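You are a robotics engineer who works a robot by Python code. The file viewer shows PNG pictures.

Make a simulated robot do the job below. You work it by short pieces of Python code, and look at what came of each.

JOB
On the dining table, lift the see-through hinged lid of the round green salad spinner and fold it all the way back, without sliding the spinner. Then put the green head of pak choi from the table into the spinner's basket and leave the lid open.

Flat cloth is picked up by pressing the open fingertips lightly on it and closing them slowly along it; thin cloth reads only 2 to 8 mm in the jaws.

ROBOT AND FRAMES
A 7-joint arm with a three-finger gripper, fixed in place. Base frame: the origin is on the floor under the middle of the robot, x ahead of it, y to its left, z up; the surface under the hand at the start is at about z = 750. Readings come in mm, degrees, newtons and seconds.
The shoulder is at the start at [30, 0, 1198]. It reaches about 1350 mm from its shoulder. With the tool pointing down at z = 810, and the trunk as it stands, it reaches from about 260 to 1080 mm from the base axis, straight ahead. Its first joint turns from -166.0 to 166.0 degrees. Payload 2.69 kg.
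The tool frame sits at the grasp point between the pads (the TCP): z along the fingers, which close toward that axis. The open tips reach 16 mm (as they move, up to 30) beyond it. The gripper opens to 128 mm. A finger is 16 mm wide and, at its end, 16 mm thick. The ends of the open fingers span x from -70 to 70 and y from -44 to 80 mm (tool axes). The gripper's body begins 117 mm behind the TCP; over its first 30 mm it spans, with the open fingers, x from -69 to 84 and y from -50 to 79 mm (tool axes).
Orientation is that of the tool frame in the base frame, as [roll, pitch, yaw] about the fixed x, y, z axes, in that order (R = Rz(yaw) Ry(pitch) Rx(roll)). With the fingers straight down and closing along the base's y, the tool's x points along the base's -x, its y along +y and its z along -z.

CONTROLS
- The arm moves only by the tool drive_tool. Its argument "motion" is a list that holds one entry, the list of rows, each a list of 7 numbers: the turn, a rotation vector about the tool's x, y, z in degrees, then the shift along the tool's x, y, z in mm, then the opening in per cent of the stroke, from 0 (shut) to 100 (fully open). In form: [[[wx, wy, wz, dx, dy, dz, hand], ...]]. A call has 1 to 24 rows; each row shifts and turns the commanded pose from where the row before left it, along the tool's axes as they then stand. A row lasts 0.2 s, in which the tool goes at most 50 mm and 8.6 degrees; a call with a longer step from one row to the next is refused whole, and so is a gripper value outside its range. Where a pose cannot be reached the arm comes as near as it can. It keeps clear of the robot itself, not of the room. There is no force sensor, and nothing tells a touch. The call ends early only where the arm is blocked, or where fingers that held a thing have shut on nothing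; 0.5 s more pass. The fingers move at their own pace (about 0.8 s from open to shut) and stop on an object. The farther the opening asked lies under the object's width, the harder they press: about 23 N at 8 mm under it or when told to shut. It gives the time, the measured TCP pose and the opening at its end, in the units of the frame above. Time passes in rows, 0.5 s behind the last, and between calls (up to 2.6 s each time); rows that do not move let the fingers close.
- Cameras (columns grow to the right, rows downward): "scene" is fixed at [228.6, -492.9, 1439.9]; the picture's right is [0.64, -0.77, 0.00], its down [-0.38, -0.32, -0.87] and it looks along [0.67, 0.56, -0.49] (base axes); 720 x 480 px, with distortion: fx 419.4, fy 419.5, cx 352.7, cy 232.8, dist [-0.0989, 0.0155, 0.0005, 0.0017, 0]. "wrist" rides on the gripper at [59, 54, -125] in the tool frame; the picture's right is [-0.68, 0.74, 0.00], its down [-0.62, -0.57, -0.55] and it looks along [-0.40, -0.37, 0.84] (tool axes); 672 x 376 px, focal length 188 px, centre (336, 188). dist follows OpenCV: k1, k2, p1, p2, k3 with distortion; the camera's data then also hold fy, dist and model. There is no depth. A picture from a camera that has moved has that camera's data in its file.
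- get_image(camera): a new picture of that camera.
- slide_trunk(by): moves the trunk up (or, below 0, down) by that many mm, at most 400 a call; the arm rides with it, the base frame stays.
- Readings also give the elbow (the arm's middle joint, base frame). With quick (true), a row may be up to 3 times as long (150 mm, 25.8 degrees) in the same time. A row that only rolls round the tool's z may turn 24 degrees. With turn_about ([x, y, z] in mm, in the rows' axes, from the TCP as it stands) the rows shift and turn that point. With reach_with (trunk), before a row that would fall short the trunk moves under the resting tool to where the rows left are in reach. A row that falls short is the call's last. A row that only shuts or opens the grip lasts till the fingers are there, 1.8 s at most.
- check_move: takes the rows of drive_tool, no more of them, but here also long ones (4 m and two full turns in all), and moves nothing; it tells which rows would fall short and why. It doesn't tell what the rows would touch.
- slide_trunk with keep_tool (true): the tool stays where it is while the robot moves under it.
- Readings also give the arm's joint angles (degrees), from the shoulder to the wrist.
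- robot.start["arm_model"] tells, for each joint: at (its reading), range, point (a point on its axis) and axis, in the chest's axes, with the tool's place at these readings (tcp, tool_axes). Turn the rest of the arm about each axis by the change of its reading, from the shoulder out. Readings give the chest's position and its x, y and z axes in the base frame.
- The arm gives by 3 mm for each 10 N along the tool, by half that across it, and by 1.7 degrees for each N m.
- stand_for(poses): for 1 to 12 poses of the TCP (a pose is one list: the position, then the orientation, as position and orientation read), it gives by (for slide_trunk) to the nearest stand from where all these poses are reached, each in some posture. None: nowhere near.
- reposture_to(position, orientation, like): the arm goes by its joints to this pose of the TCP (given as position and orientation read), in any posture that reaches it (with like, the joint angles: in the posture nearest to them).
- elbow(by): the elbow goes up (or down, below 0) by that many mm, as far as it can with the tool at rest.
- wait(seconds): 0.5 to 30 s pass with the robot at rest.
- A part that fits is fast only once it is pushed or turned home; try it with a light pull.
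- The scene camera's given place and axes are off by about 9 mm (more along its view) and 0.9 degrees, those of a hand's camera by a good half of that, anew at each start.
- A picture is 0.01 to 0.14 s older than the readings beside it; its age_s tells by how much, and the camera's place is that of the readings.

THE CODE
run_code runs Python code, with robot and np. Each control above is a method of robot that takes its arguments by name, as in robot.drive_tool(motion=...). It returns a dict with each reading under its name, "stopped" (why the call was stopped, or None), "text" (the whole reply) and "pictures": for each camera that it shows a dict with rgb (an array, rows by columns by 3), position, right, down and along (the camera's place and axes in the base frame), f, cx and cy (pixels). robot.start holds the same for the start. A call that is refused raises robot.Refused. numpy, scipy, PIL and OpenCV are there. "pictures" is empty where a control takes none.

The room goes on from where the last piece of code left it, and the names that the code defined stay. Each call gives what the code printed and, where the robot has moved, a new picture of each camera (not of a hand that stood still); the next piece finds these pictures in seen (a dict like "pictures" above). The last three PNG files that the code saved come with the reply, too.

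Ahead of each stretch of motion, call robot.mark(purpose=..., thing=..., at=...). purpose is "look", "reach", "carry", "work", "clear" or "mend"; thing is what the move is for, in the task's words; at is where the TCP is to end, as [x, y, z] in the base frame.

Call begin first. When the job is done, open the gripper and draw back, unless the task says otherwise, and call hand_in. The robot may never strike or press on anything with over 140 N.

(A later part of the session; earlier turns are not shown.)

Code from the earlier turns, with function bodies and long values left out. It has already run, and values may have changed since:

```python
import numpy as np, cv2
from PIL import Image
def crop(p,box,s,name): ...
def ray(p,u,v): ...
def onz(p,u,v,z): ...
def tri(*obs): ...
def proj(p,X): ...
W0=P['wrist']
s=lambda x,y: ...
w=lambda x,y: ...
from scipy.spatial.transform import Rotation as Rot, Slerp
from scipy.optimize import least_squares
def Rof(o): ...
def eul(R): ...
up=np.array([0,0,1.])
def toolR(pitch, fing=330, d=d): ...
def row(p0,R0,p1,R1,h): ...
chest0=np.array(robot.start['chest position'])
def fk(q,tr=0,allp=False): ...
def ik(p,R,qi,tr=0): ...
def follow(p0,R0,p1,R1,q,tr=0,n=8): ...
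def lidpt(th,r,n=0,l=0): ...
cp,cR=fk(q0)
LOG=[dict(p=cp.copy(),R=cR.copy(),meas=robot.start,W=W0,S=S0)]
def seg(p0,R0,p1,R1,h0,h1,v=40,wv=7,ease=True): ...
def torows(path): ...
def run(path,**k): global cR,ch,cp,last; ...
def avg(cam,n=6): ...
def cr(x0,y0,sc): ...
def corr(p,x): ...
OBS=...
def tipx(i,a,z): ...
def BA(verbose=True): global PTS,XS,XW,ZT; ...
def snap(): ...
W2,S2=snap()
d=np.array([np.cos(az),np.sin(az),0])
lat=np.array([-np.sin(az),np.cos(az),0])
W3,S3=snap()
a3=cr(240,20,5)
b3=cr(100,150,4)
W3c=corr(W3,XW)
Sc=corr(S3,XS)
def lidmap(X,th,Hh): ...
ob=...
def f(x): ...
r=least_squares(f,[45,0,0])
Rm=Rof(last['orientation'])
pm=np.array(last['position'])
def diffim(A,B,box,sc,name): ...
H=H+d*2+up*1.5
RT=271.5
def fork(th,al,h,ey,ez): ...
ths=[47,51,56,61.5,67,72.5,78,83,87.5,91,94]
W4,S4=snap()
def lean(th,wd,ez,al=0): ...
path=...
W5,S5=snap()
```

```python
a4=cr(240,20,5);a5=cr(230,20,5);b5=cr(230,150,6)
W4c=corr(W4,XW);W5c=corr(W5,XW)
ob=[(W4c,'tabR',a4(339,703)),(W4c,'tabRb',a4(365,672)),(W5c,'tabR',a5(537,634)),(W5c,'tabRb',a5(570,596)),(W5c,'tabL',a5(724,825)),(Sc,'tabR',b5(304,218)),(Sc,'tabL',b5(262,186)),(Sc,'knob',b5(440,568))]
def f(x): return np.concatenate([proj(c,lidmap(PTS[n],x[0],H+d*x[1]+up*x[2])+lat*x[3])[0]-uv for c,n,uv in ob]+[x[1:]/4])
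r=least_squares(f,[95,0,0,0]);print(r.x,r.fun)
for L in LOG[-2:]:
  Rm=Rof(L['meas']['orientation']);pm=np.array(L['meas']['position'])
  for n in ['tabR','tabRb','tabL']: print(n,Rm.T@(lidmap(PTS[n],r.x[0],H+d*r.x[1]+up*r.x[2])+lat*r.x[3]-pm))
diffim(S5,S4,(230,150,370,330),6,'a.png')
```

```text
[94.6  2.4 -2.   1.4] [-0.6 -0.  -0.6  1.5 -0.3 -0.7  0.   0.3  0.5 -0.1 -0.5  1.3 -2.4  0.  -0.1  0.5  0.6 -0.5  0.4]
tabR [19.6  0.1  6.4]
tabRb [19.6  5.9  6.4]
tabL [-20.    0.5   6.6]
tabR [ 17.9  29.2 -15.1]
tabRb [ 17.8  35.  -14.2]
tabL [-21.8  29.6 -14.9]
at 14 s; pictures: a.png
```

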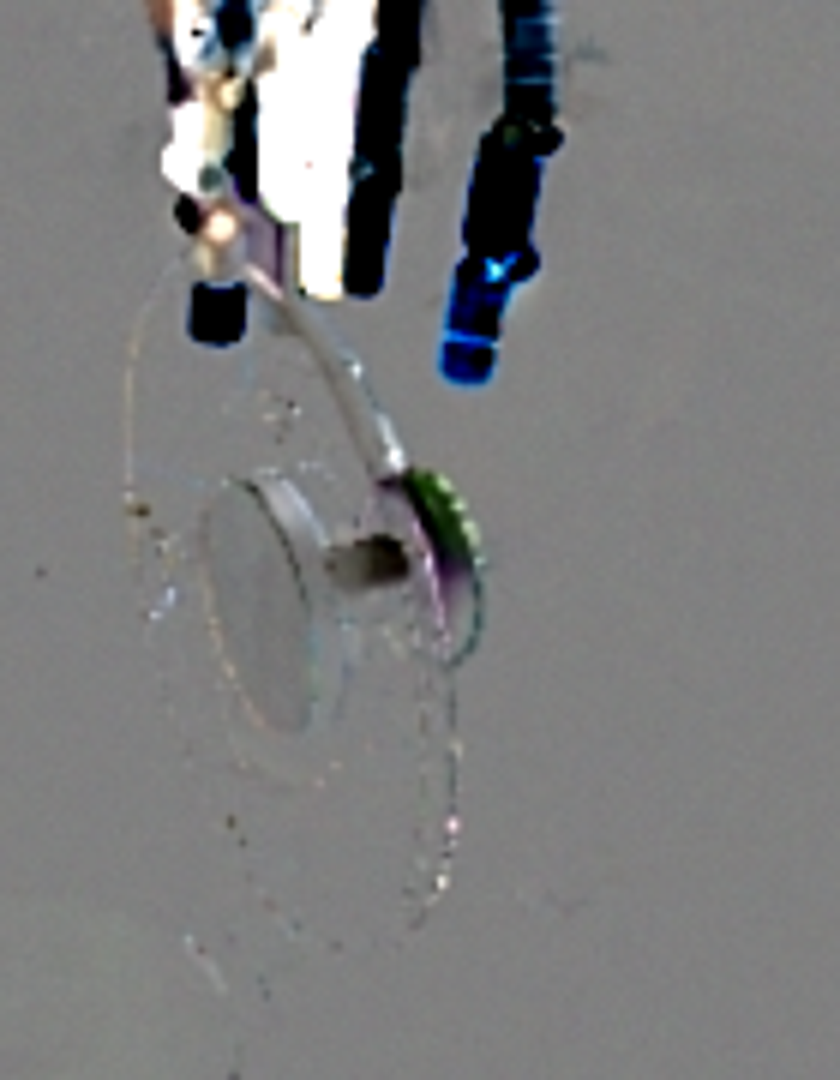

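```python
def shift(A,B,box,blur=0.8):
    def g(p):
        a=np.asarray(p['rgb'],np.float32); a=a[...,1]-0.5*(a[...,0]+a[...,2]); return cv2.GaussianBlur(a,(0,0),blur)-cv2.GaussianBlur(a,(0,0),3)
    x0,y0,x1,y1=box; a=g(A)[y0:y1,x0:x1]; b=g(B); m=14
    res=cv2.matchTemplate(b[y0-m:y1+m,x0-m:x1+m],a,cv2.TM_CCOEFF_NORMED); _,_,_,loc=cv2.minMaxLoc(res)
    M=np.array([[1,0,x0-m+loc[0]],[0,1,y0-m+loc[1]]],np.float32)
    cc,M=cv2.findTransformECC(a,b,M,cv2.MOTION_TRANSLATION,(3,100,1e-6),None,1)
    return np.round([M[0,2]-x0,M[1,2]-y0,cc],2).tolist()
BOWL=(158,305,215,378);KNOB=(288,225,314,263)
print(shift(S4,S5,BOWL),shift(S4,S5,KNOB))
path=[lean(105.3,75,-15,-1),lean(106,75,-15,-1)]
robot.mark(purpose='work',thing='lid of the salad spinner',at=path[-1][0].tolist())
run(path)
W6,S6=snap()
print(shift(S5,S6,BOWL),shift(S5,S6,KNOB))
diffim(S6,S5,(140,160,340,410),4,'a.png')
```

```text
[0.01, -0.01, 1.0] [0.56, -0.32, 0.96]
2 rows; time_s: 14.3
position: [730.1, 82.5, 1116.3]
orientation: [165.2, 0.1, -107.1]
width: 74.9
joint angles: [-4.6, 31.1, 1.5, 92.5, 5.9, 68.7, -71.2]
elbow: [357.0, 28.5, 1644.4]
joints allow a turn about the tool's z of: [240.0, -100.0]
trunk travel left (down, up): [-145.0, 205.0]
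chest position: [0.7, -0.3, 1199.6]
chest axes: [[1.0, 0.0, -0.0003], [0.0, 1.0, -0.0001], [0.0003, 0.0001, 1.0]]
cmd [ 729.5   82.9 1116.1] err [ 0.6 -0.4  0.2] [ 0.2 -0.1 -0. ]
[0.02, -0.01, 1.0] [1.43, 0.13, 0.98]
at 14 s; pictures: scene, wrist, a.png
```

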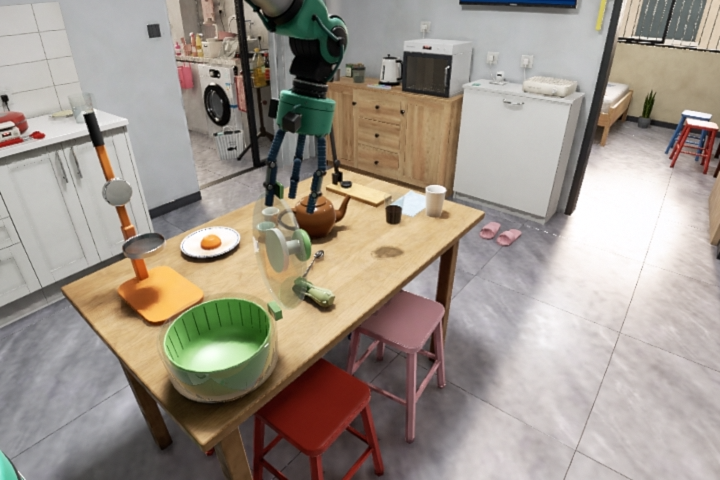

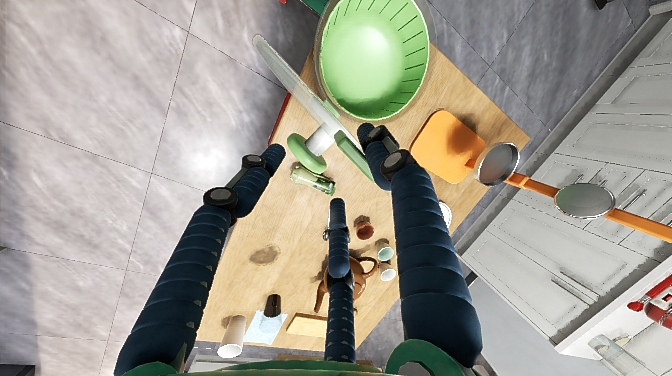

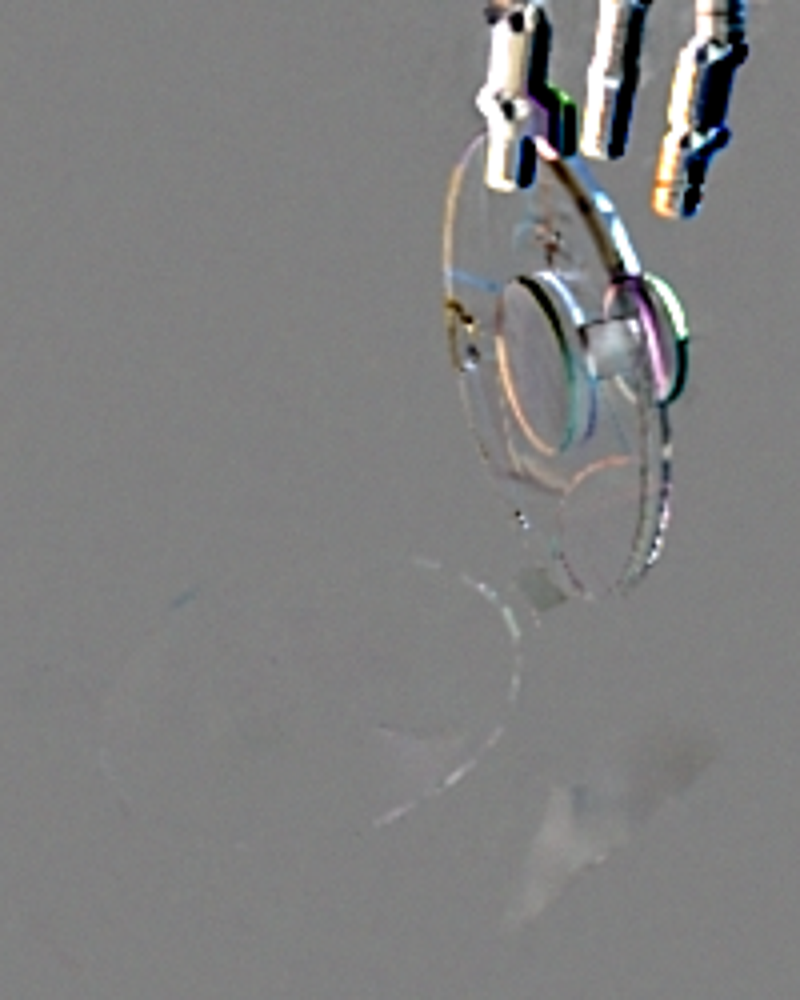

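```python
def push(th): return fork(th,max(105-th,3),75/1.28,37.5,-13)
print(push(96.3)[0],cp)
th=96.3;Sp=S6
robot.mark(purpose='work',thing='lid of the salad spinner',at=push(110)[0].tolist())
import io,contextlib
for k in range(8):
    th+=2
    with contextlib.redirect_stdout(io.StringIO()): run([push(th-1),push(th)])
    Sn=avg('scene',3); b=shift(S5,Sn,BOWL)
    o=np.round(proj(Sc,lidmap(PTS['knob'],th-2,H))[0]-proj(Sc,lidmap(PTS['knob'],95,H))[0]).astype(int)
    kn=shift(Sp,Sn,(KNOB[0]+o[0],KNOB[1]+o[1],KNOB[2]+o[0],KNOB[3]+o[1]));print(th,b,kn,np.array(last['position'])-cp,last['stopped']);Sp=Sn
    if np.hypot(*b[:2])>0.12 or not 1.0<kn[0]<3.2 or last['stopped']: break
W7,S7=snap()
crop(W7,(230,20,430,220),5,'b.png');diffim(S7,S5,(140,160,360,410),4,'a.png')
```

```text
[ 729.2   83.  1115.1] [ 729.5   82.9 1116.1]
98.3 [0.02, 0.01, 1.0] [2.6, 0.42, 0.96] [ 1.6 -1.3  0.2] None
100.3 [0.25, -0.44, 0.99] [1.95, 0.28, 0.97] [ 1.3  1.7 -0.7] None
at 16 s; pictures: scene, wrist, b.png, a.png
```

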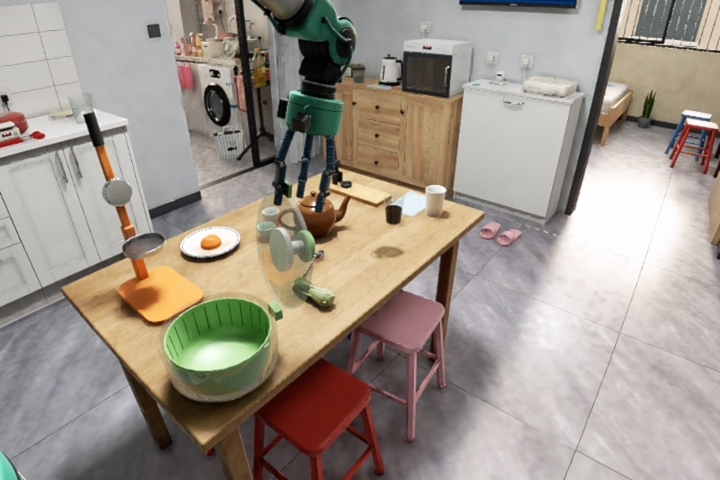

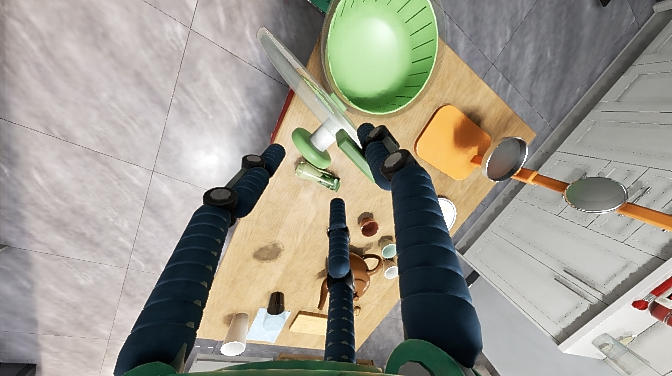

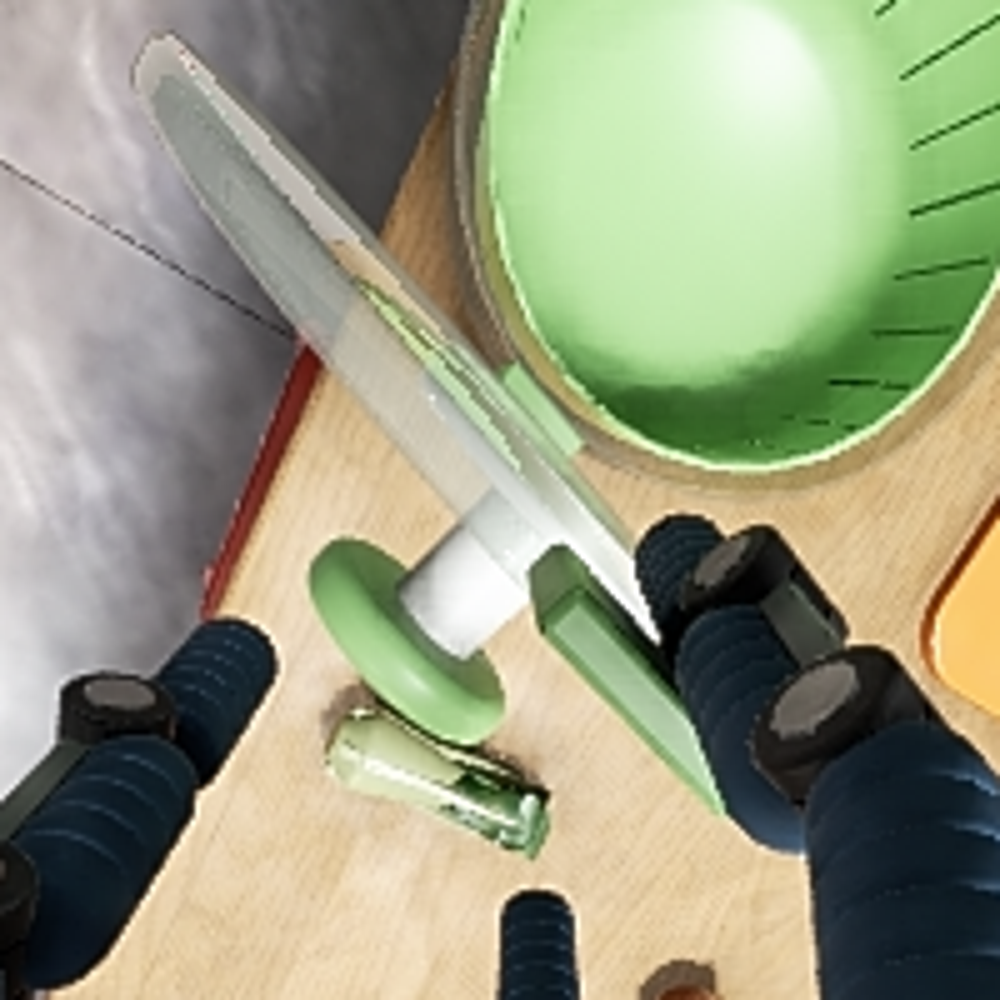

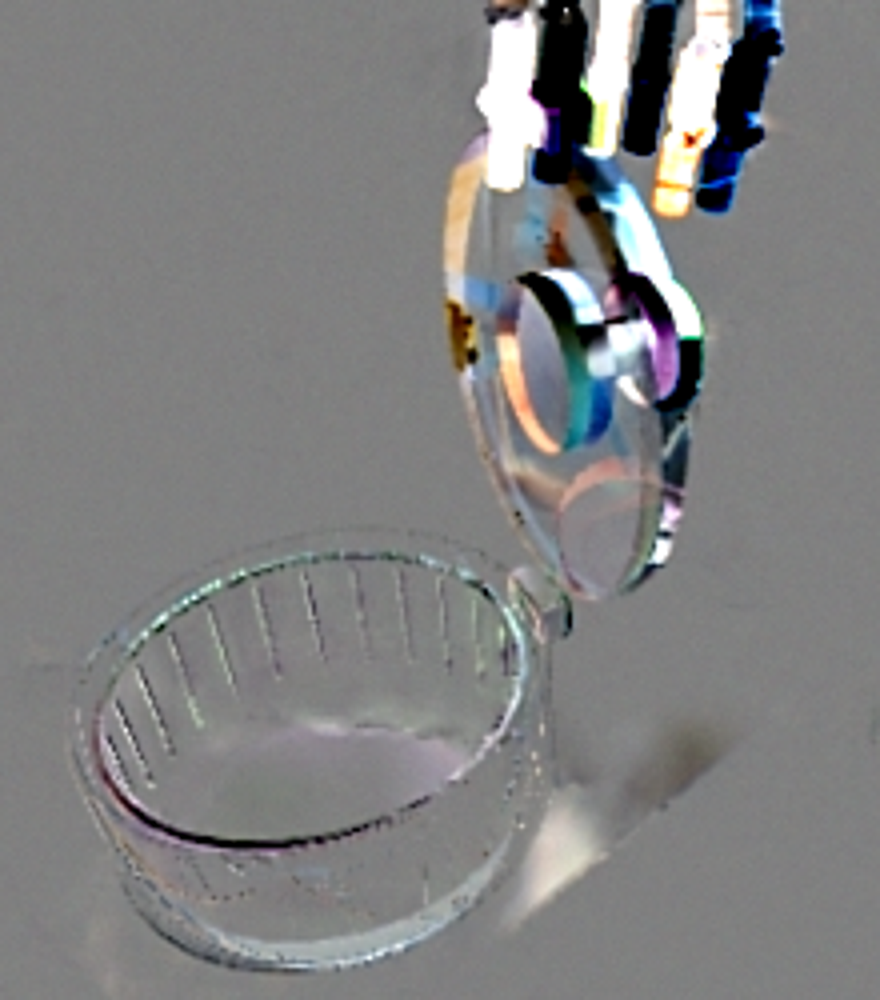

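```python
crop(W7,(285,145,355,205),14,'a.png');crop(S2,(285,265,345,315),16,'b.png');crop(W0,(355,148,405,190),18,'c.png')
```

```text
at 16 s; pictures: a.png, b.png, c.png
```

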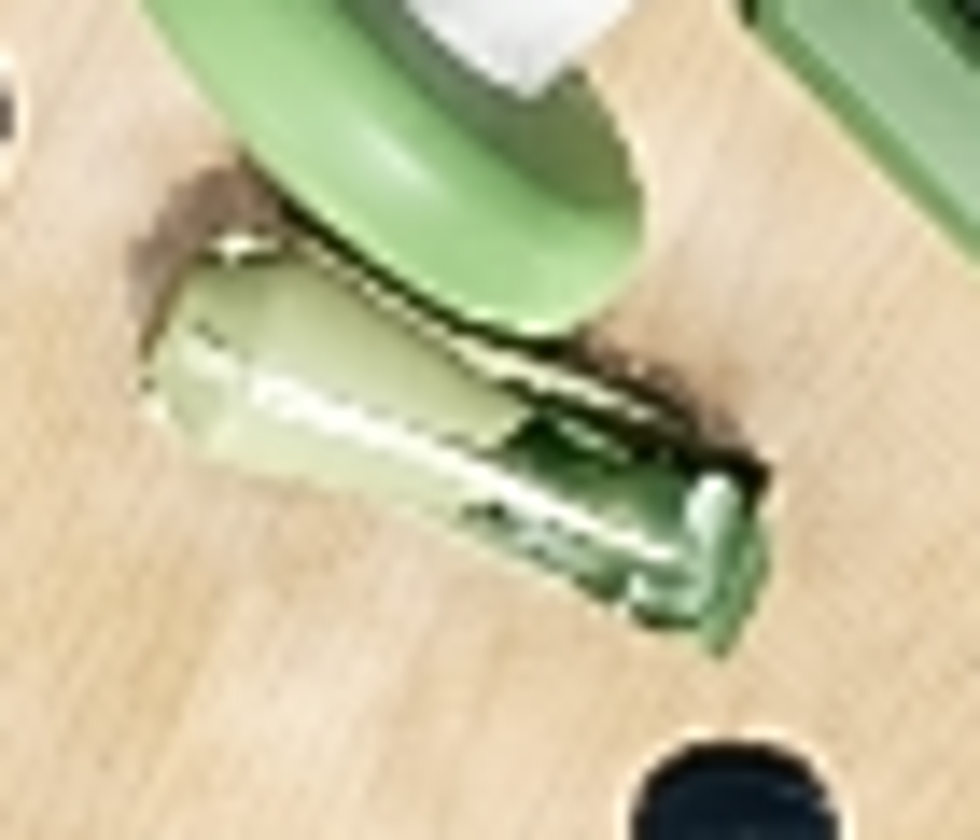

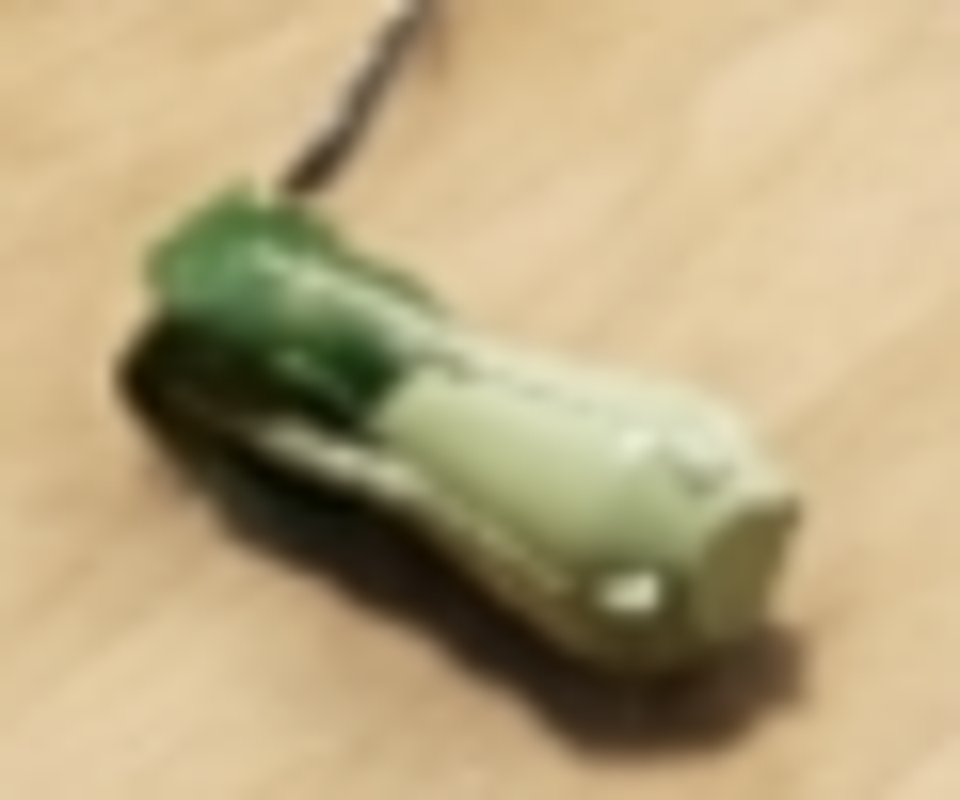

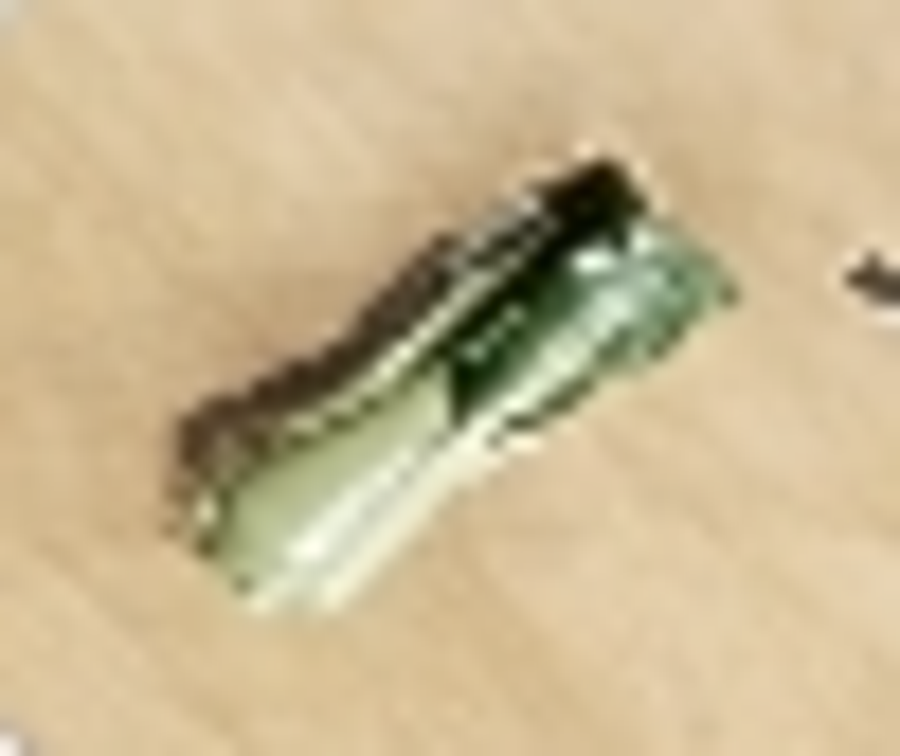

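```python
A=cr(285,145,14);B=cr(285,265,16);Cc=cr(355,148,18);i7=len(LOG)-1
OBS['leaftip']=[('W',i7,A(722,658),.8),('S',0,B(245,180),.8),('W',0,Cc(738,295),.8)]
OBS['leafdark']=[('W',i7,A(772,468),.8),('S',0,B(113,375),.8),('W',0,Cc(605,158),.8)]
OBS['notch']=[('W',i7,A(498,448),.8),('S',0,B(408,362),.8),('W',0,Cc(455,425),.8)]
OBS['notch2']=[('W',i7,A(540,402),1),('S',0,B(360,428),1),('W',0,Cc(445,360),1)]
BA(False)
for n in ['leaftip','leafdark','notch','notch2','spoon','tabR','tc2']: print(n,PTS[n])
W7c=corr(W7,XW);Sc=corr(S2,XS);W0c=corr(W0,XW)
print('root',tri((W7c,*A(165,315)),(Sc,*B(745,570)),(W0c,*Cc(228,575))))
print('spoon end',tri((Sc,*B(292,188)),(W0c,*Cc(852,272))))
# table height by plane sweep between views
def ortho(p,z,x0,x1,y0,y1,st=1.):
    xs=np.arange(x0,x1,st);ys=np.arange(y1,y0,-st);X,Y=np.meshgrid(xs,ys)
    uv=proj(p,np.stack([X.ravel(),Y.ravel(),np.full(X.size,z)],1)).reshape(*X.shape,2).astype(np.float32)
    return cv2.remap(np.asarray(p['rgb'],np.float32),uv[...,0],uv[...,1],cv2.INTER_CUBIC)
def hp(a): a=a.mean(2); a=cv2.GaussianBlur(a,(0,0),2)-cv2.GaussianBlur(a,(0,0),12); return (a-a.mean())/a.std()
st=onz(Sc,388,252,752);print('stain',st)
for z in range(738,770,3):
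    bx=(st[0]-70,st[0]+70,st[1]-60,st[1]+60)
    o=[hp(ortho(p,z,*bx)) for p in (W7c,Sc,W0c)]
    print(z,[round(float((o[i]*o[j]).mean()),3) for i,j in [(0,1),(0,2),(1,2)]])
im=np.concatenate([ortho(p,776,760,940,60,290,1/3) for p in (W7c,W0c)],1)
im=np.clip(im,0,255).astype('uint8').copy()
for k in range(2):
  for x in range(760,940,20): cv2.line(im,(k*540+(x-760)*3,0),(k*540+(x-760)*3,690),(0,0,255),1);cv2.putText(im,str(x),(k*540+(x-760)*3+2,12),0,.4,(0,0,0))
for y in range(80,290,20): cv2.line(im,(0,(290-y)*3),(1080,(290-y)*3),(0,0,255),1);cv2.putText(im,str(y),(2,(290-y)*3-2),0,.4,(0,0,0))
Image.fromarray(im).save('a.png')
```

```text
S [-0.97, -7.04, 14.4, 0.19, -0.04, 0.71] W [7.83, 3.68, 0.16, -0.42, 0.37, 0.4] [15.9 31.1]
leaftip [856.6 225.  784.2]
leafdark [820.5 220.9 766.2]
notch [834.3 162.4 789.7]
notch2 [826.6 168.1 778. ]
spoon [992.  285.8 764. ]
tabR [403.9 162.2 873.4]
tc2 [403.8 754.2 750. ]
root (array([841.7,  98.1, 775. ]), [0.4, 0.2, 0.6])
spoon end (array([885.4, 246.1, 757.6]), [0.2, 0.2])
stain [1146.7  139.6  752. ]
738 [0.12, 0.636, 0.088]
741 [0.201, 0.703, 0.17]
744 [0.326, 0.763, 0.324]
747 [0.489, 0.805, 0.55]
750 [0.673, 0.823, 0.792]
753 [0.841, 0.814, 0.94]
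756 [0.946, 0.782, 0.909]
759 [0.954, 0.729, 0.721]
762 [0.87, 0.664, 0.481]
765 [0.724, 0.591, 0.268]
768 [0.555, 0.514, 0.109]
at 16 s; pictures: a.png
```

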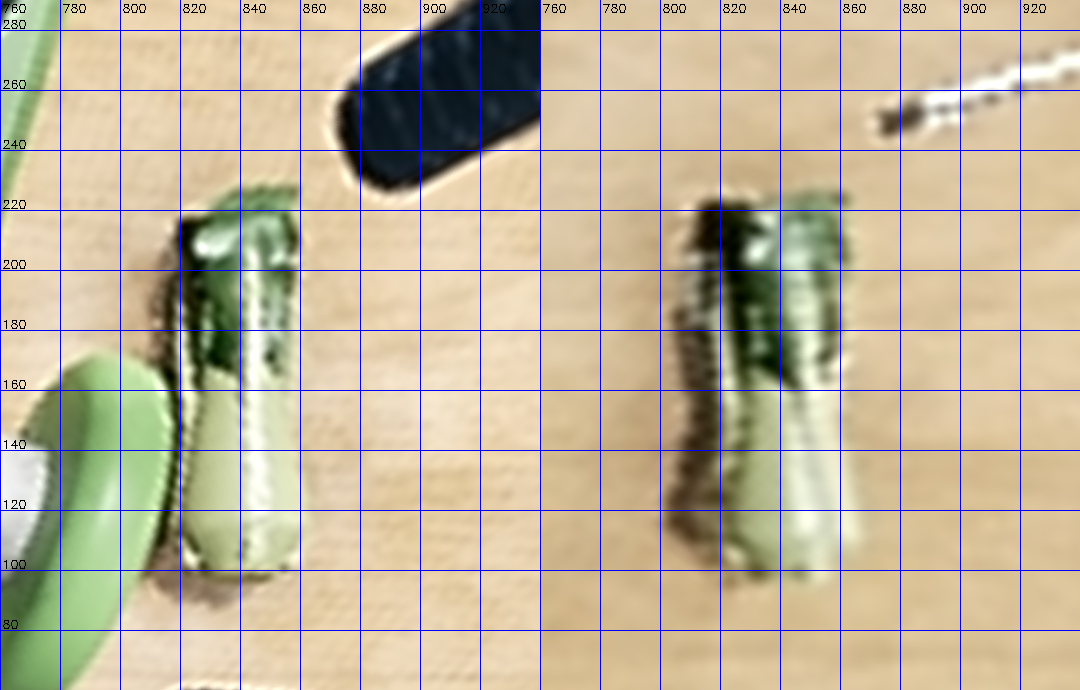

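```python
TH=100
LP=[lidpt(TH,129+r*np.cos(a),n,r*np.sin(a)) for r in (122,90,60,30) for a in np.linspace(0,2*np.pi,60) for n in (0,8)]
LP+=[lidpt(TH,RT,n,l) for n in (0,7) for l in (-20,0,20)]+[lidpt(TH,129+r*np.cos(a),65,r*np.sin(a)) for r in (0,31) for a in np.linspace(0,2*np.pi,20)]
LP=np.array(LP)
def dseg(P,a,b):
    t=np.clip((P-a)@(b-a)/max((b-a)@(b-a),1e-9),0,1);return np.linalg.norm(P-a-t[:,None]*(b-a),axis=1).min()
def clear(q,tr,P=LP,wd=90):
    p,R,ps=fk(q,tr,True);T=lambda *v:p+R@np.array(v,float)
    fing=min(dseg(P,T((wd/2+10)*np.cos(a),(wd/2+10)*np.sin(a),25),T((wd/2+15)*np.cos(a),(wd/2+15)*np.sin(a),-110)) for a in np.radians([90,210,330]))
    return dict(fore=round(dseg(P,ps[4],ps[5])-55),body=round(dseg(P,T(0,0,-125),ps[5])-55),cam=round(dseg(P,T(59,54,-125),T(59,54,-140))-28),fing=round(fing-10))
ex=np.array([np.cos(np.radians(1.5)),np.sin(np.radians(1.5)),0])
OC=np.array([839.5,156,774.])
qn=np.array(last['joint angles'])
for tr in (0,70,200):
  for pitch in (90,96,100):
    R=toolR(pitch,90,ex);p=OC-R@np.array([0,9.5,18]);q,e=ik(p,R,qn,tr);print(tr,pitch,p,q,clear(q,tr))
crop(S7,(220,0,380,230),4,'a.png')
```

```text
0 90 [849.  156.2 792. ] [-10.8  52.4  11.8  77.9  -0.   38.  -80.7] {'fore': 15, 'body': 46, 'cam': 23, 'fing': 74}
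0 96 [850.8 156.3 790.9] [-10.4  55.7  10.3  73.1   1.3  46.9 -82. ] {'fore': 27, 'body': 66, 'cam': 36, 'fing': 82}
0 100 [852.  156.3 790.1] [-10.2  58.4   8.7  70.    1.9  52.8 -82.5] {'fore': 33, 'body': 78, 'cam': 46, 'fing': 86}
70 90 [849.  156.2 792. ] [-10.8  58.   12.1  75.3  -0.   34.7 -80.7] {'fore': 22, 'body': 46, 'cam': 23, 'fing': 74}
70 96 [850.8 156.3 790.9] [-10.4  61.   11.1  70.    1.3  43.9 -82.1] {'fore': 35, 'body': 66, 'cam': 36, 'fing': 82}
70 100 [852.  156.3 790.1] [-10.2  63.9   8.8  67.3   2.   49.9 -82.7] {'fore': 42, 'body': 78, 'cam': 46, 'fing': 86}
200 90 [849.  156.2 792. ] [-10.8  69.8  11.9  67.9  -0.   30.5 -80.7] {'fore': 30, 'body': 46, 'cam': 23, 'fing': 74}
200 96 [850.8 156.3 790.9] [-10.4  73.3   9.6  63.1   1.4  40.  -82.2] {'fore': 45, 'body': 66, 'cam': 36, 'fing': 82}
200 100 [852.  156.3 790.1] [-10.2  75.   10.4  57.8   2.1  46.7 -82.8] {'fore': 51, 'body': 78, 'cam': 46, 'fing': 86}
at 16 s; pictures: a.png
```

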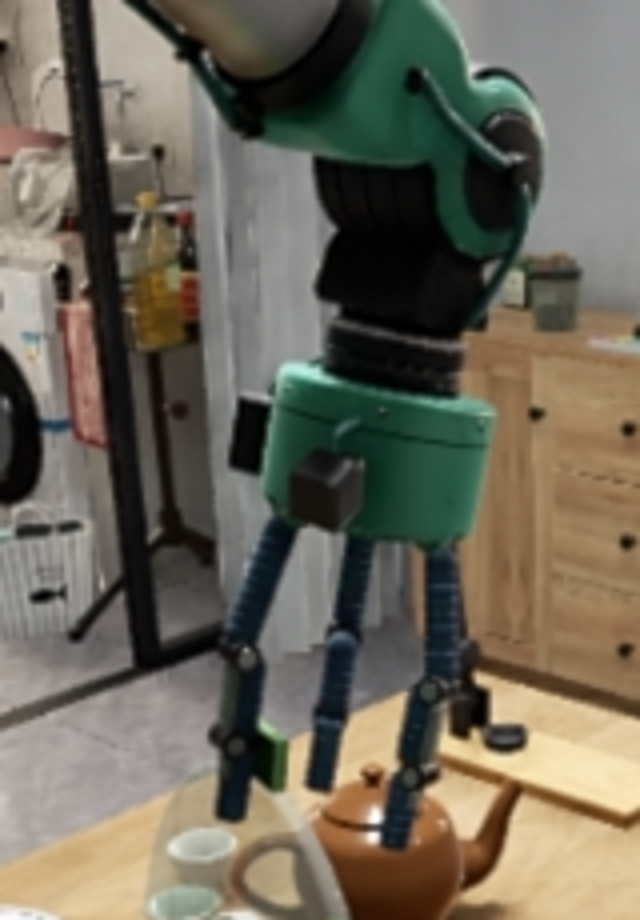

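```python
from scipy.interpolate import CubicSpline
robot.mark(purpose='clear',thing='lid of the salad spinner',at=(cp+[0,0,80]).tolist())
last=robot.slide_trunk(by=80);print(last['text']);cp=cp+[0,0,80]
W8,S8=snap();print(shift(S5,S8,BOWL),shift(S7,S8,(KNOB[0]+6,KNOB[1],KNOB[2]+6,KNOB[3])))
def curve(pts,Rs,h,n,ease=.7):
    pts=np.array(pts,float);s=np.r_[0,np.cumsum(np.linalg.norm(np.diff(pts,axis=0),axis=1))];s/=s[-1]
    cs=CubicSpline(s,pts,bc_type='natural');k=[i for i,R in enumerate(Rs) if R is not None];sl=Slerp(s[k],Rot.from_matrix([Rs[i] for i in k]))
    t=np.linspace(0,1,n+1)[1:];t=np.minimum((1-ease)*t+ease*(3*t**2-2*t**3),1)
    return [(cs(x),sl(x).as_matrix(),h) for x in t]
def audit(path,wd=90):
    q=np.array(last['joint angles']);tr=last['chest position'][2]-chest0[2]
    for (p,R,h),r in zip(path,torows(path)):
        q,e=ik(p,R,q,tr);print(p,round(np.linalg.norm(r[3:6])),round(np.linalg.norm(r[:3]),1),clear(q,tr,wd=wd))
Rg=toolR(99,90,ex);pg=OC-Rg@np.array([0,9.5,20])
path=curve([cp,[830,115,1168],[886,150,1050],pg-Rg[:,2]*130,pg-Rg[:,2]*65],[cR,None,Rg,None,Rg],72,14)
audit(path);print(robot.check_move(motion=[torows(path)])['text'])
```

```text
time_s: 17.5
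position: [748.2, 75.5, 1191.3]
orientation: [165.2, 0.1, -107.1]
width: 74.8
joint angles: [-4.1, 33.1, 1.1, 90.0, 5.7, 69.7, -71.5]
elbow: [369.5, 24.0, 1713.3]
trunk travel left (down, up): [-225.0, 125.0]
chest position: [-1.7, 0.2, 1278.1]
chest axes: [[1.0, 0.0, 0.0], [0.0, 1.0, 0.0], [0.0, 0.0, 1.0]]
[-0.01, 0.02, 1.0] [-0.94, -0.1, 0.98]
[ 759.9   83.1 1190.6] 14 1.1 {'fore': 291, 'body': 136, 'cam': 166, 'fing': 38}
[ 779.8   91.9 1187.3] 22 1.8 {'fore': 293, 'body': 139, 'cam': 164, 'fing': 32}
[ 804.6  103.  1180.8] 28 2.4 {'fore': 295, 'body': 144, 'cam': 162, 'fing': 32}
[ 830.8  115.4 1167.4] 32 2.8 {'fore': 293, 'body': 148, 'cam': 157, 'fing': 44}
[ 854.5  127.7 1143. ] 36 3.1 {'fore': 282, 'body': 148, 'cam': 145, 'fing': 60}
[ 872.7  138.7 1108.3] 41 3.4 {'fore': 261, 'body': 143, 'cam': 129, 'fing': 70}
[ 883.8  147.3 1067.5] 43 3.5 {'fore': 233, 'body': 136, 'cam': 114, 'fing': 83}
[ 886.8  152.9 1026. ] 42 1.5 {'fore': 203, 'body': 126, 'cam': 103, 'fing': 74}
[883.7 155.6 986.7] 40 0.0 {'fore': 174, 'body': 114, 'cam': 98, 'fing': 72}
[877.8 156.7 950.5] 37 0.0 {'fore': 146, 'body': 105, 'cam': 84, 'fing': 71}
[871.9 156.9 918.1] 33 0.0 {'fore': 122, 'body': 92, 'cam': 61, 'fing': 70}
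[867.4 156.8 890.8] 28 0.0 {'fore': 103, 'body': 83, 'cam': 47, 'fing': 69}
[864.2 156.7 869.8] 21 0.0 {'fore': 88, 'body': 78, 'cam': 42, 'fing': 68}
[862.2 156.6 856.5] 13 0.0 {'fore': 79, 'body': 76, 'cam': 40, 'fing': 68}
every row is in reach
at 17 s; pictures: scene, wrist
```

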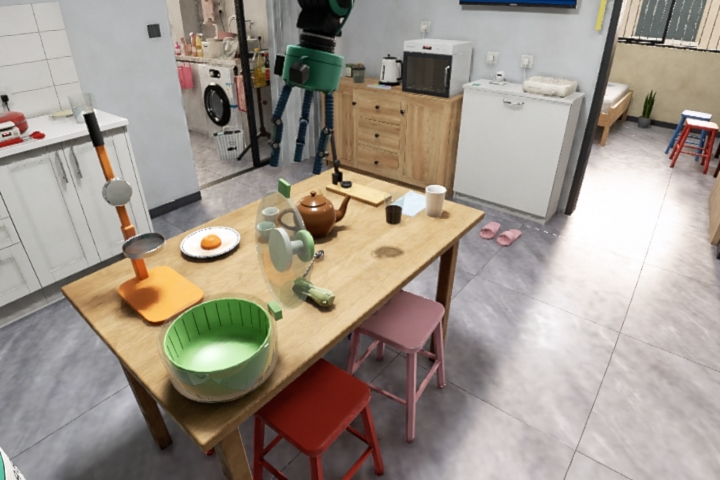

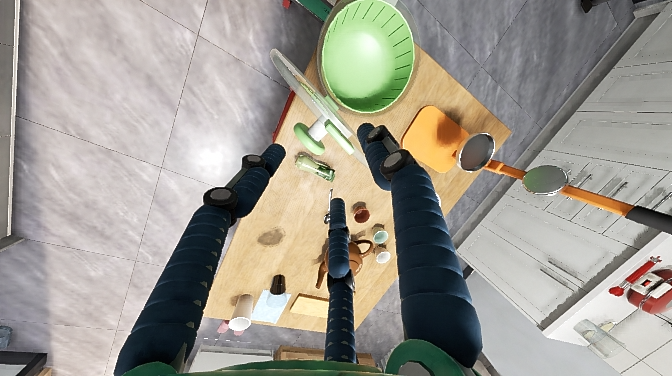

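```python
robot.mark(purpose='reach',thing='pak choi',at=pg.tolist())
run(path)
W9,S9=snap()
crop(W9,(230,50,430,250),5,'a.png');crop(S9,(220,110,400,330),5,'b.png')
print(clear(np.array(last['joint angles']),last['chest position'][2]-chest0[2]))
```

```text
14 rows; time_s: 20.8
position: [863.1, 158.0, 857.4]
orientation: [171.1, 0.0, -88.7]
width: 92.1
joint angles: [-10.3, 60.2, 7.9, 69.0, 1.7, 51.7, -82.2]
elbow: [532.9, 90.9, 1476.6]
joints allow a turn about the tool's z of: [250.0, -90.0]
trunk travel left (down, up): [-225.0, 125.0]
chest position: [-1.6, 0.2, 1278.2]
chest axes: [[1.0, 0.0, -0.0001], [0.0, 1.0, 0.0], [0.0001, 0.0, 1.0]]
cmd [862.2 156.6 856.5] err [0.9 1.4 0.9] [ 0.1 -0.   0.2]
{'fore': 84, 'body': 77, 'cam': 40, 'fing': 69}
at 21 s; pictures: scene, wrist, a.png, b.png
```

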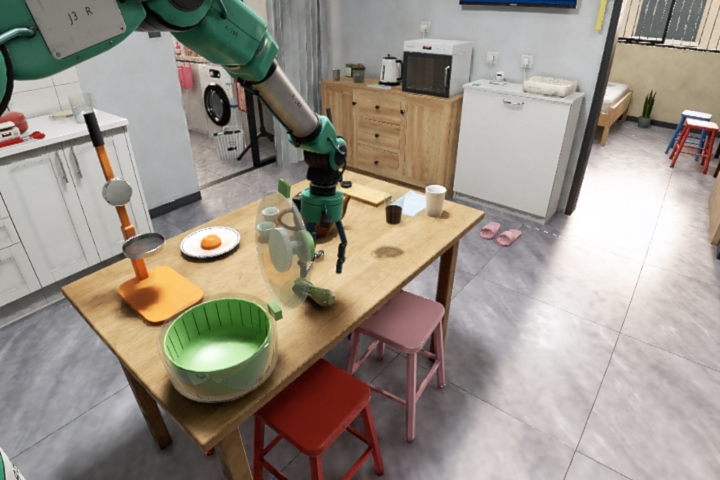

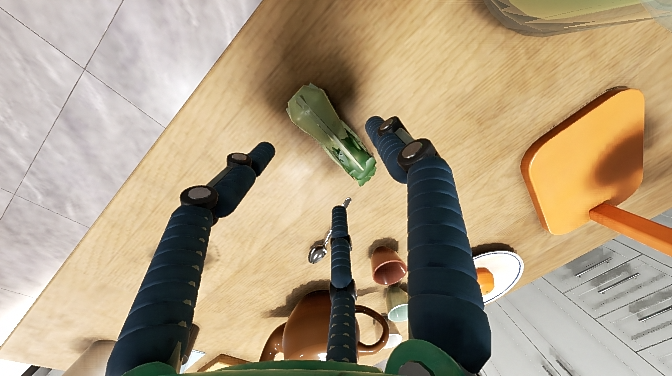

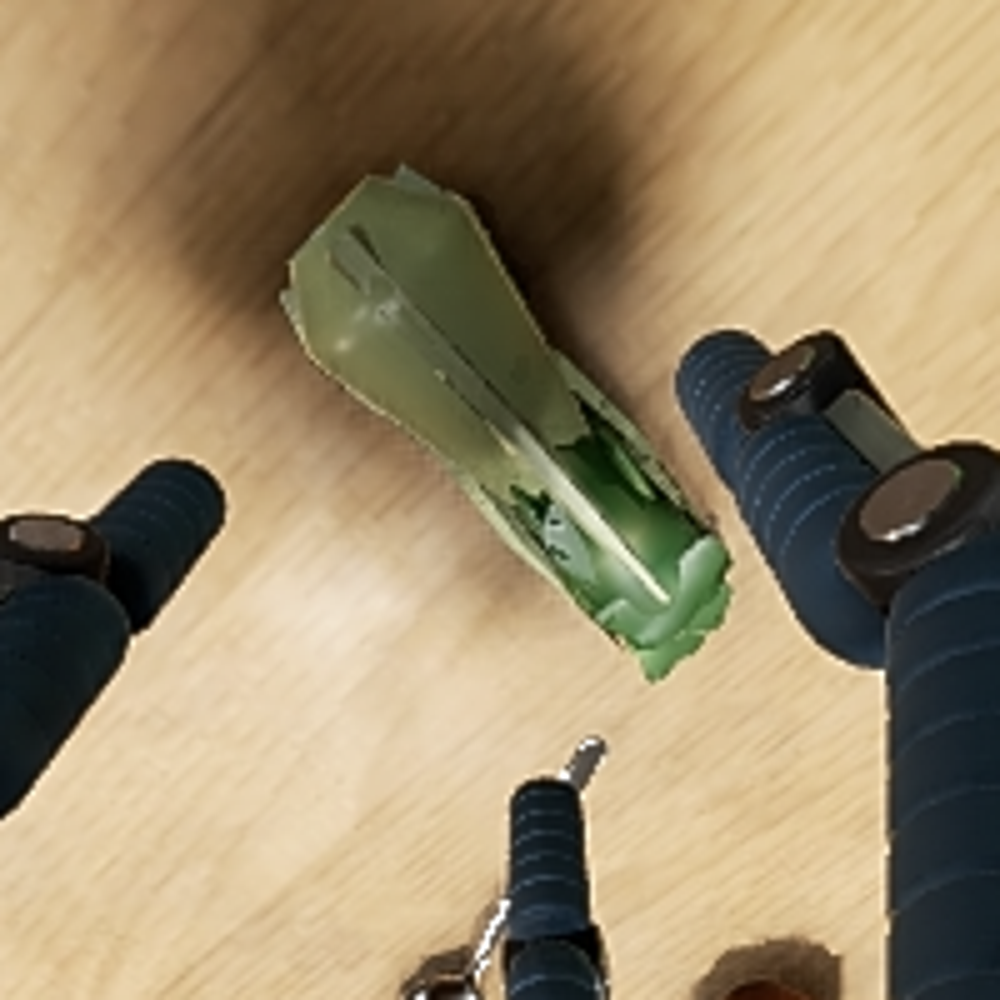

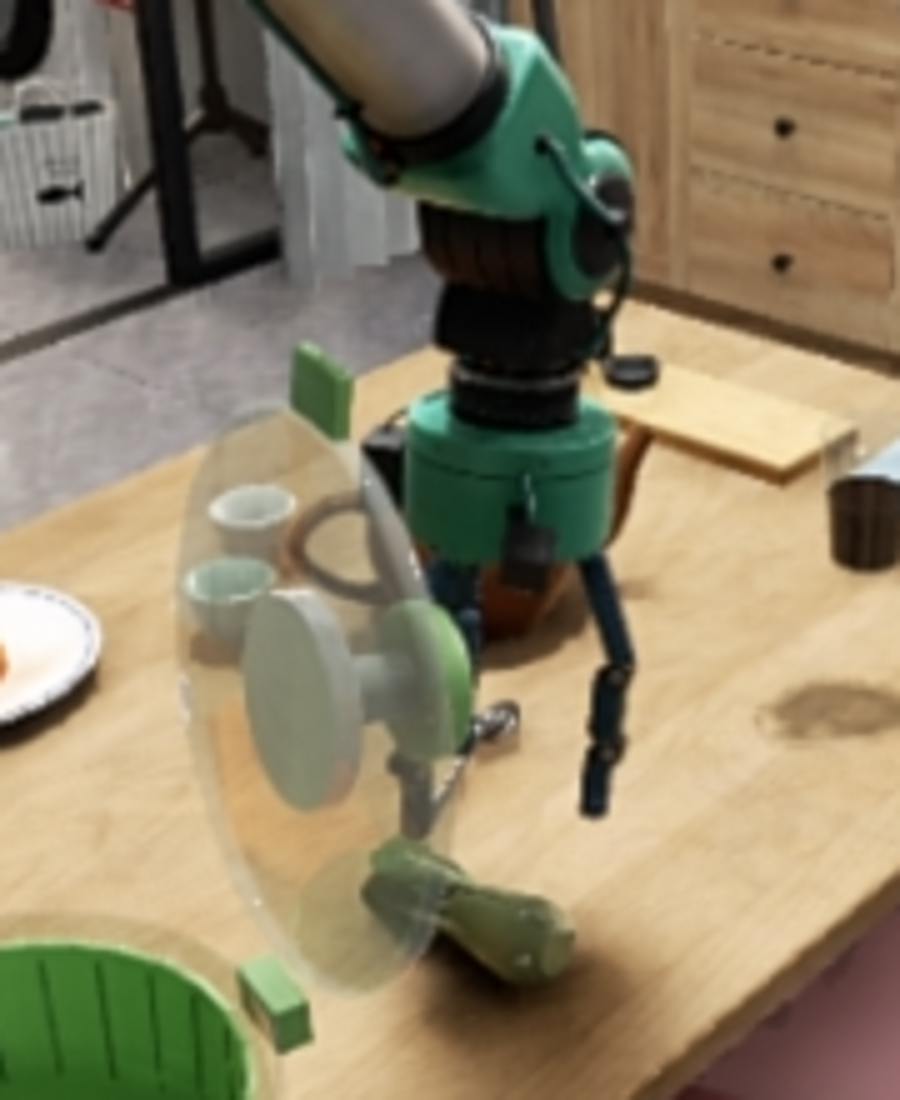

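```python
A9=cr(230,50,5);i9=len(LOG)-1
for n in ['leaftip','notch','leafdark']: print(n,(proj(corr(W9,XW),PTS[n])[0]+.5-[230,50])*5)
OBS['leaftip'].append(('W',i9,A9(652,683),.8));OBS['notch'].append(('W',i9,A9(552,450),.8))
OBS['spend']=[('S',0,B(292,188),1.5),('W',0,Cc(850,272),.8),('W',i9,A9(598,738),.8)]
BA(False)
for n in ['leaftip','notch','spend']: print(n,PTS[n])
W9c=corr(W9,XW);W7c=corr(W7,XW)
def hp2(a): a=a.mean(2); a=cv2.GaussianBlur(a,(0,0),1.5)-cv2.GaussianBlur(a,(0,0),6); return (a-a.mean())/a.std()
print([(z,round(float((hp2(ortho(W9c,z,900,1000,50,200))*hp2(ortho(corr(S2,XS),z,900,1000,50,200))).mean()),2)) for z in range(746,764,2)])
im=np.clip(ortho(W9c,775,760,940,60,290,1/4),0,255).astype('uint8').copy()
for x in range(760,940,20): cv2.line(im,((x-760)*4,0),((x-760)*4,920),(0,0,255),1);cv2.putText(im,str(x),((x-760)*4+2,12),0,.4,(0,0,0))
for y in range(80,290,20): cv2.line(im,(0,(290-y)*4),(720,(290-y)*4),(0,0,255),1);cv2.putText(im,str(y),(2,(290-y)*4-2),0,.4,(0,0,0))
for wd,tz in ((92,25),(54,30)):
  for a in np.radians([90,210,330]):
    X=pg+Rg@[(wd/2+8)*np.cos(a),(wd/2+8)*np.sin(a),20];cv2.circle(im,(int((X[0]-760)*4),int((290-X[1])*4)),32,(255,0,0),1);print(wd,X+Rg[:,2]*(tz-20))
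Image.fromarray(im).save('a.png')
```

```text
leaftip [650.3 686.4]
notch [559.  452.4]
leafdark [730.7 557.8]
S [-1.43, -7.19, 13.6, 0.16, 0.01, 0.77] W [8.13, 3.96, -0.16, -0.39, 0.28, 0.45] [15.7 30.7]
leaftip [855.9 224.3 784.7]
notch [835.1 161.5 788.7]
spend [883.1 243.3 757. ]
[(746, -0.06), (748, -0.02), (750, 0.04), (752, 0.11), (754, 0.16), (756, 0.19), (758, 0.17), (760, 0.13), (762, 0.07)]
92 [794.8 154.8 776. ]
92 [873.5 203.7 763.4]
92 [876.  110.2 763.4]
54 [812.8 155.3 768.1]
54 [863.8 187.  759.9]
54 [865.4 126.4 759.9]
at 21 s; pictures: a.png
```

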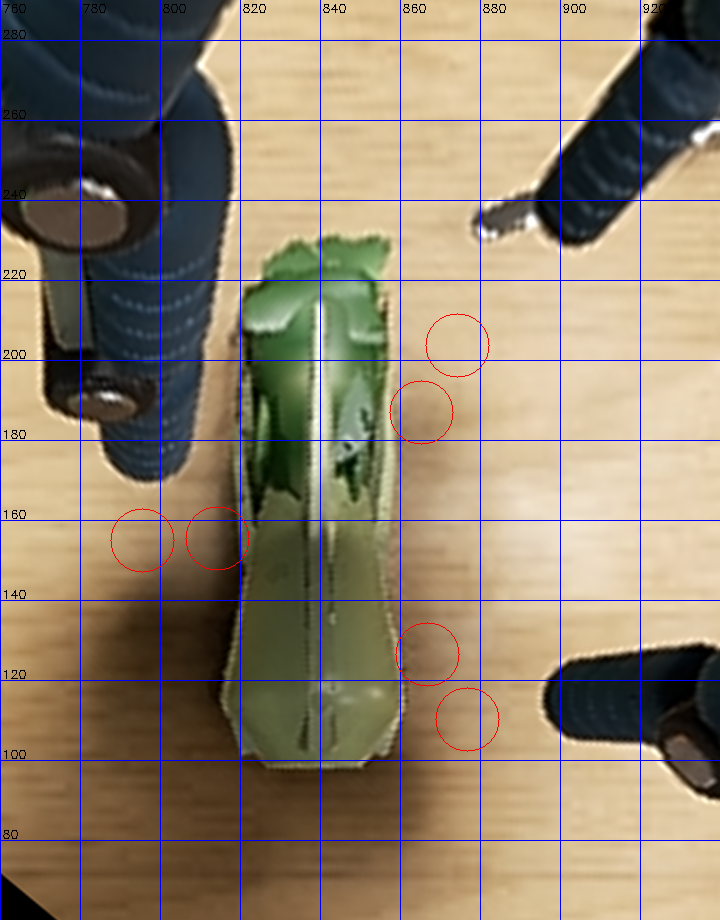

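```python
Rg=toolR(98,90,ex);pg=np.array([839.3,156,774.3])-Rg@np.array([0,9.5,20])
path=[(cp+(pg-cp)*t,Rg,72) for t in (.15,.42,.7,.9,1.)]+[(pg,Rg,37)]
audit(path)
robot.mark(purpose='reach',thing='pak choi',at=pg.tolist())
run(path)
W10,S10=snap()
crop(W10,(230,50,430,250),5,'a.png');crop(S10,(220,110,400,330),5,'b.png')
```

```text
[860.6 156.6 846.9] 10 1.0 {'fore': 73, 'body': 74, 'cam': 38, 'fing': 67}
[857.7 156.5 829.7] 17 0.0 {'fore': 62, 'body': 73, 'cam': 37, 'fing': 69}
[854.7 156.4 811.9] 18 0.0 {'fore': 50, 'body': 72, 'cam': 38, 'fing': 75}
[852.6 156.3 799.2] 13 0.0 {'fore': 41, 'body': 72, 'cam': 39, 'fing': 80}
[851.5 156.3 792.8] 6 0.0 {'fore': 36, 'body': 72, 'cam': 40, 'fing': 83}
[851.5 156.3 792.8] 0 0.0 {'fore': 35, 'body': 72, 'cam': 40, 'fing': 83}
6 rows; time_s: 23.5
position: [853.3, 155.6, 792.7]
orientation: [172.1, 0.2, -88.7]
width: 52.0
joint angles: [-10.3, 63.2, 9.9, 68.1, 2.0, 46.7, -82.5]
elbow: [543.8, 93.1, 1439.2]
joints allow a turn about the tool's z of: [250.0, -90.0]
trunk travel left (down, up): [-225.0, 125.0]
chest position: [-1.6, 0.3, 1278.2]
chest axes: [[1.0, 0.0, -0.0001], [0.0, 1.0, 0.0], [0.0001, 0.0, 1.0]]
cmd [851.5 156.3 792.8] err [ 1.8 -0.7 -0.1] [ 0.1 -0.2  0.2]
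at 24 s; pictures: scene, wrist, a.png, b.png
```

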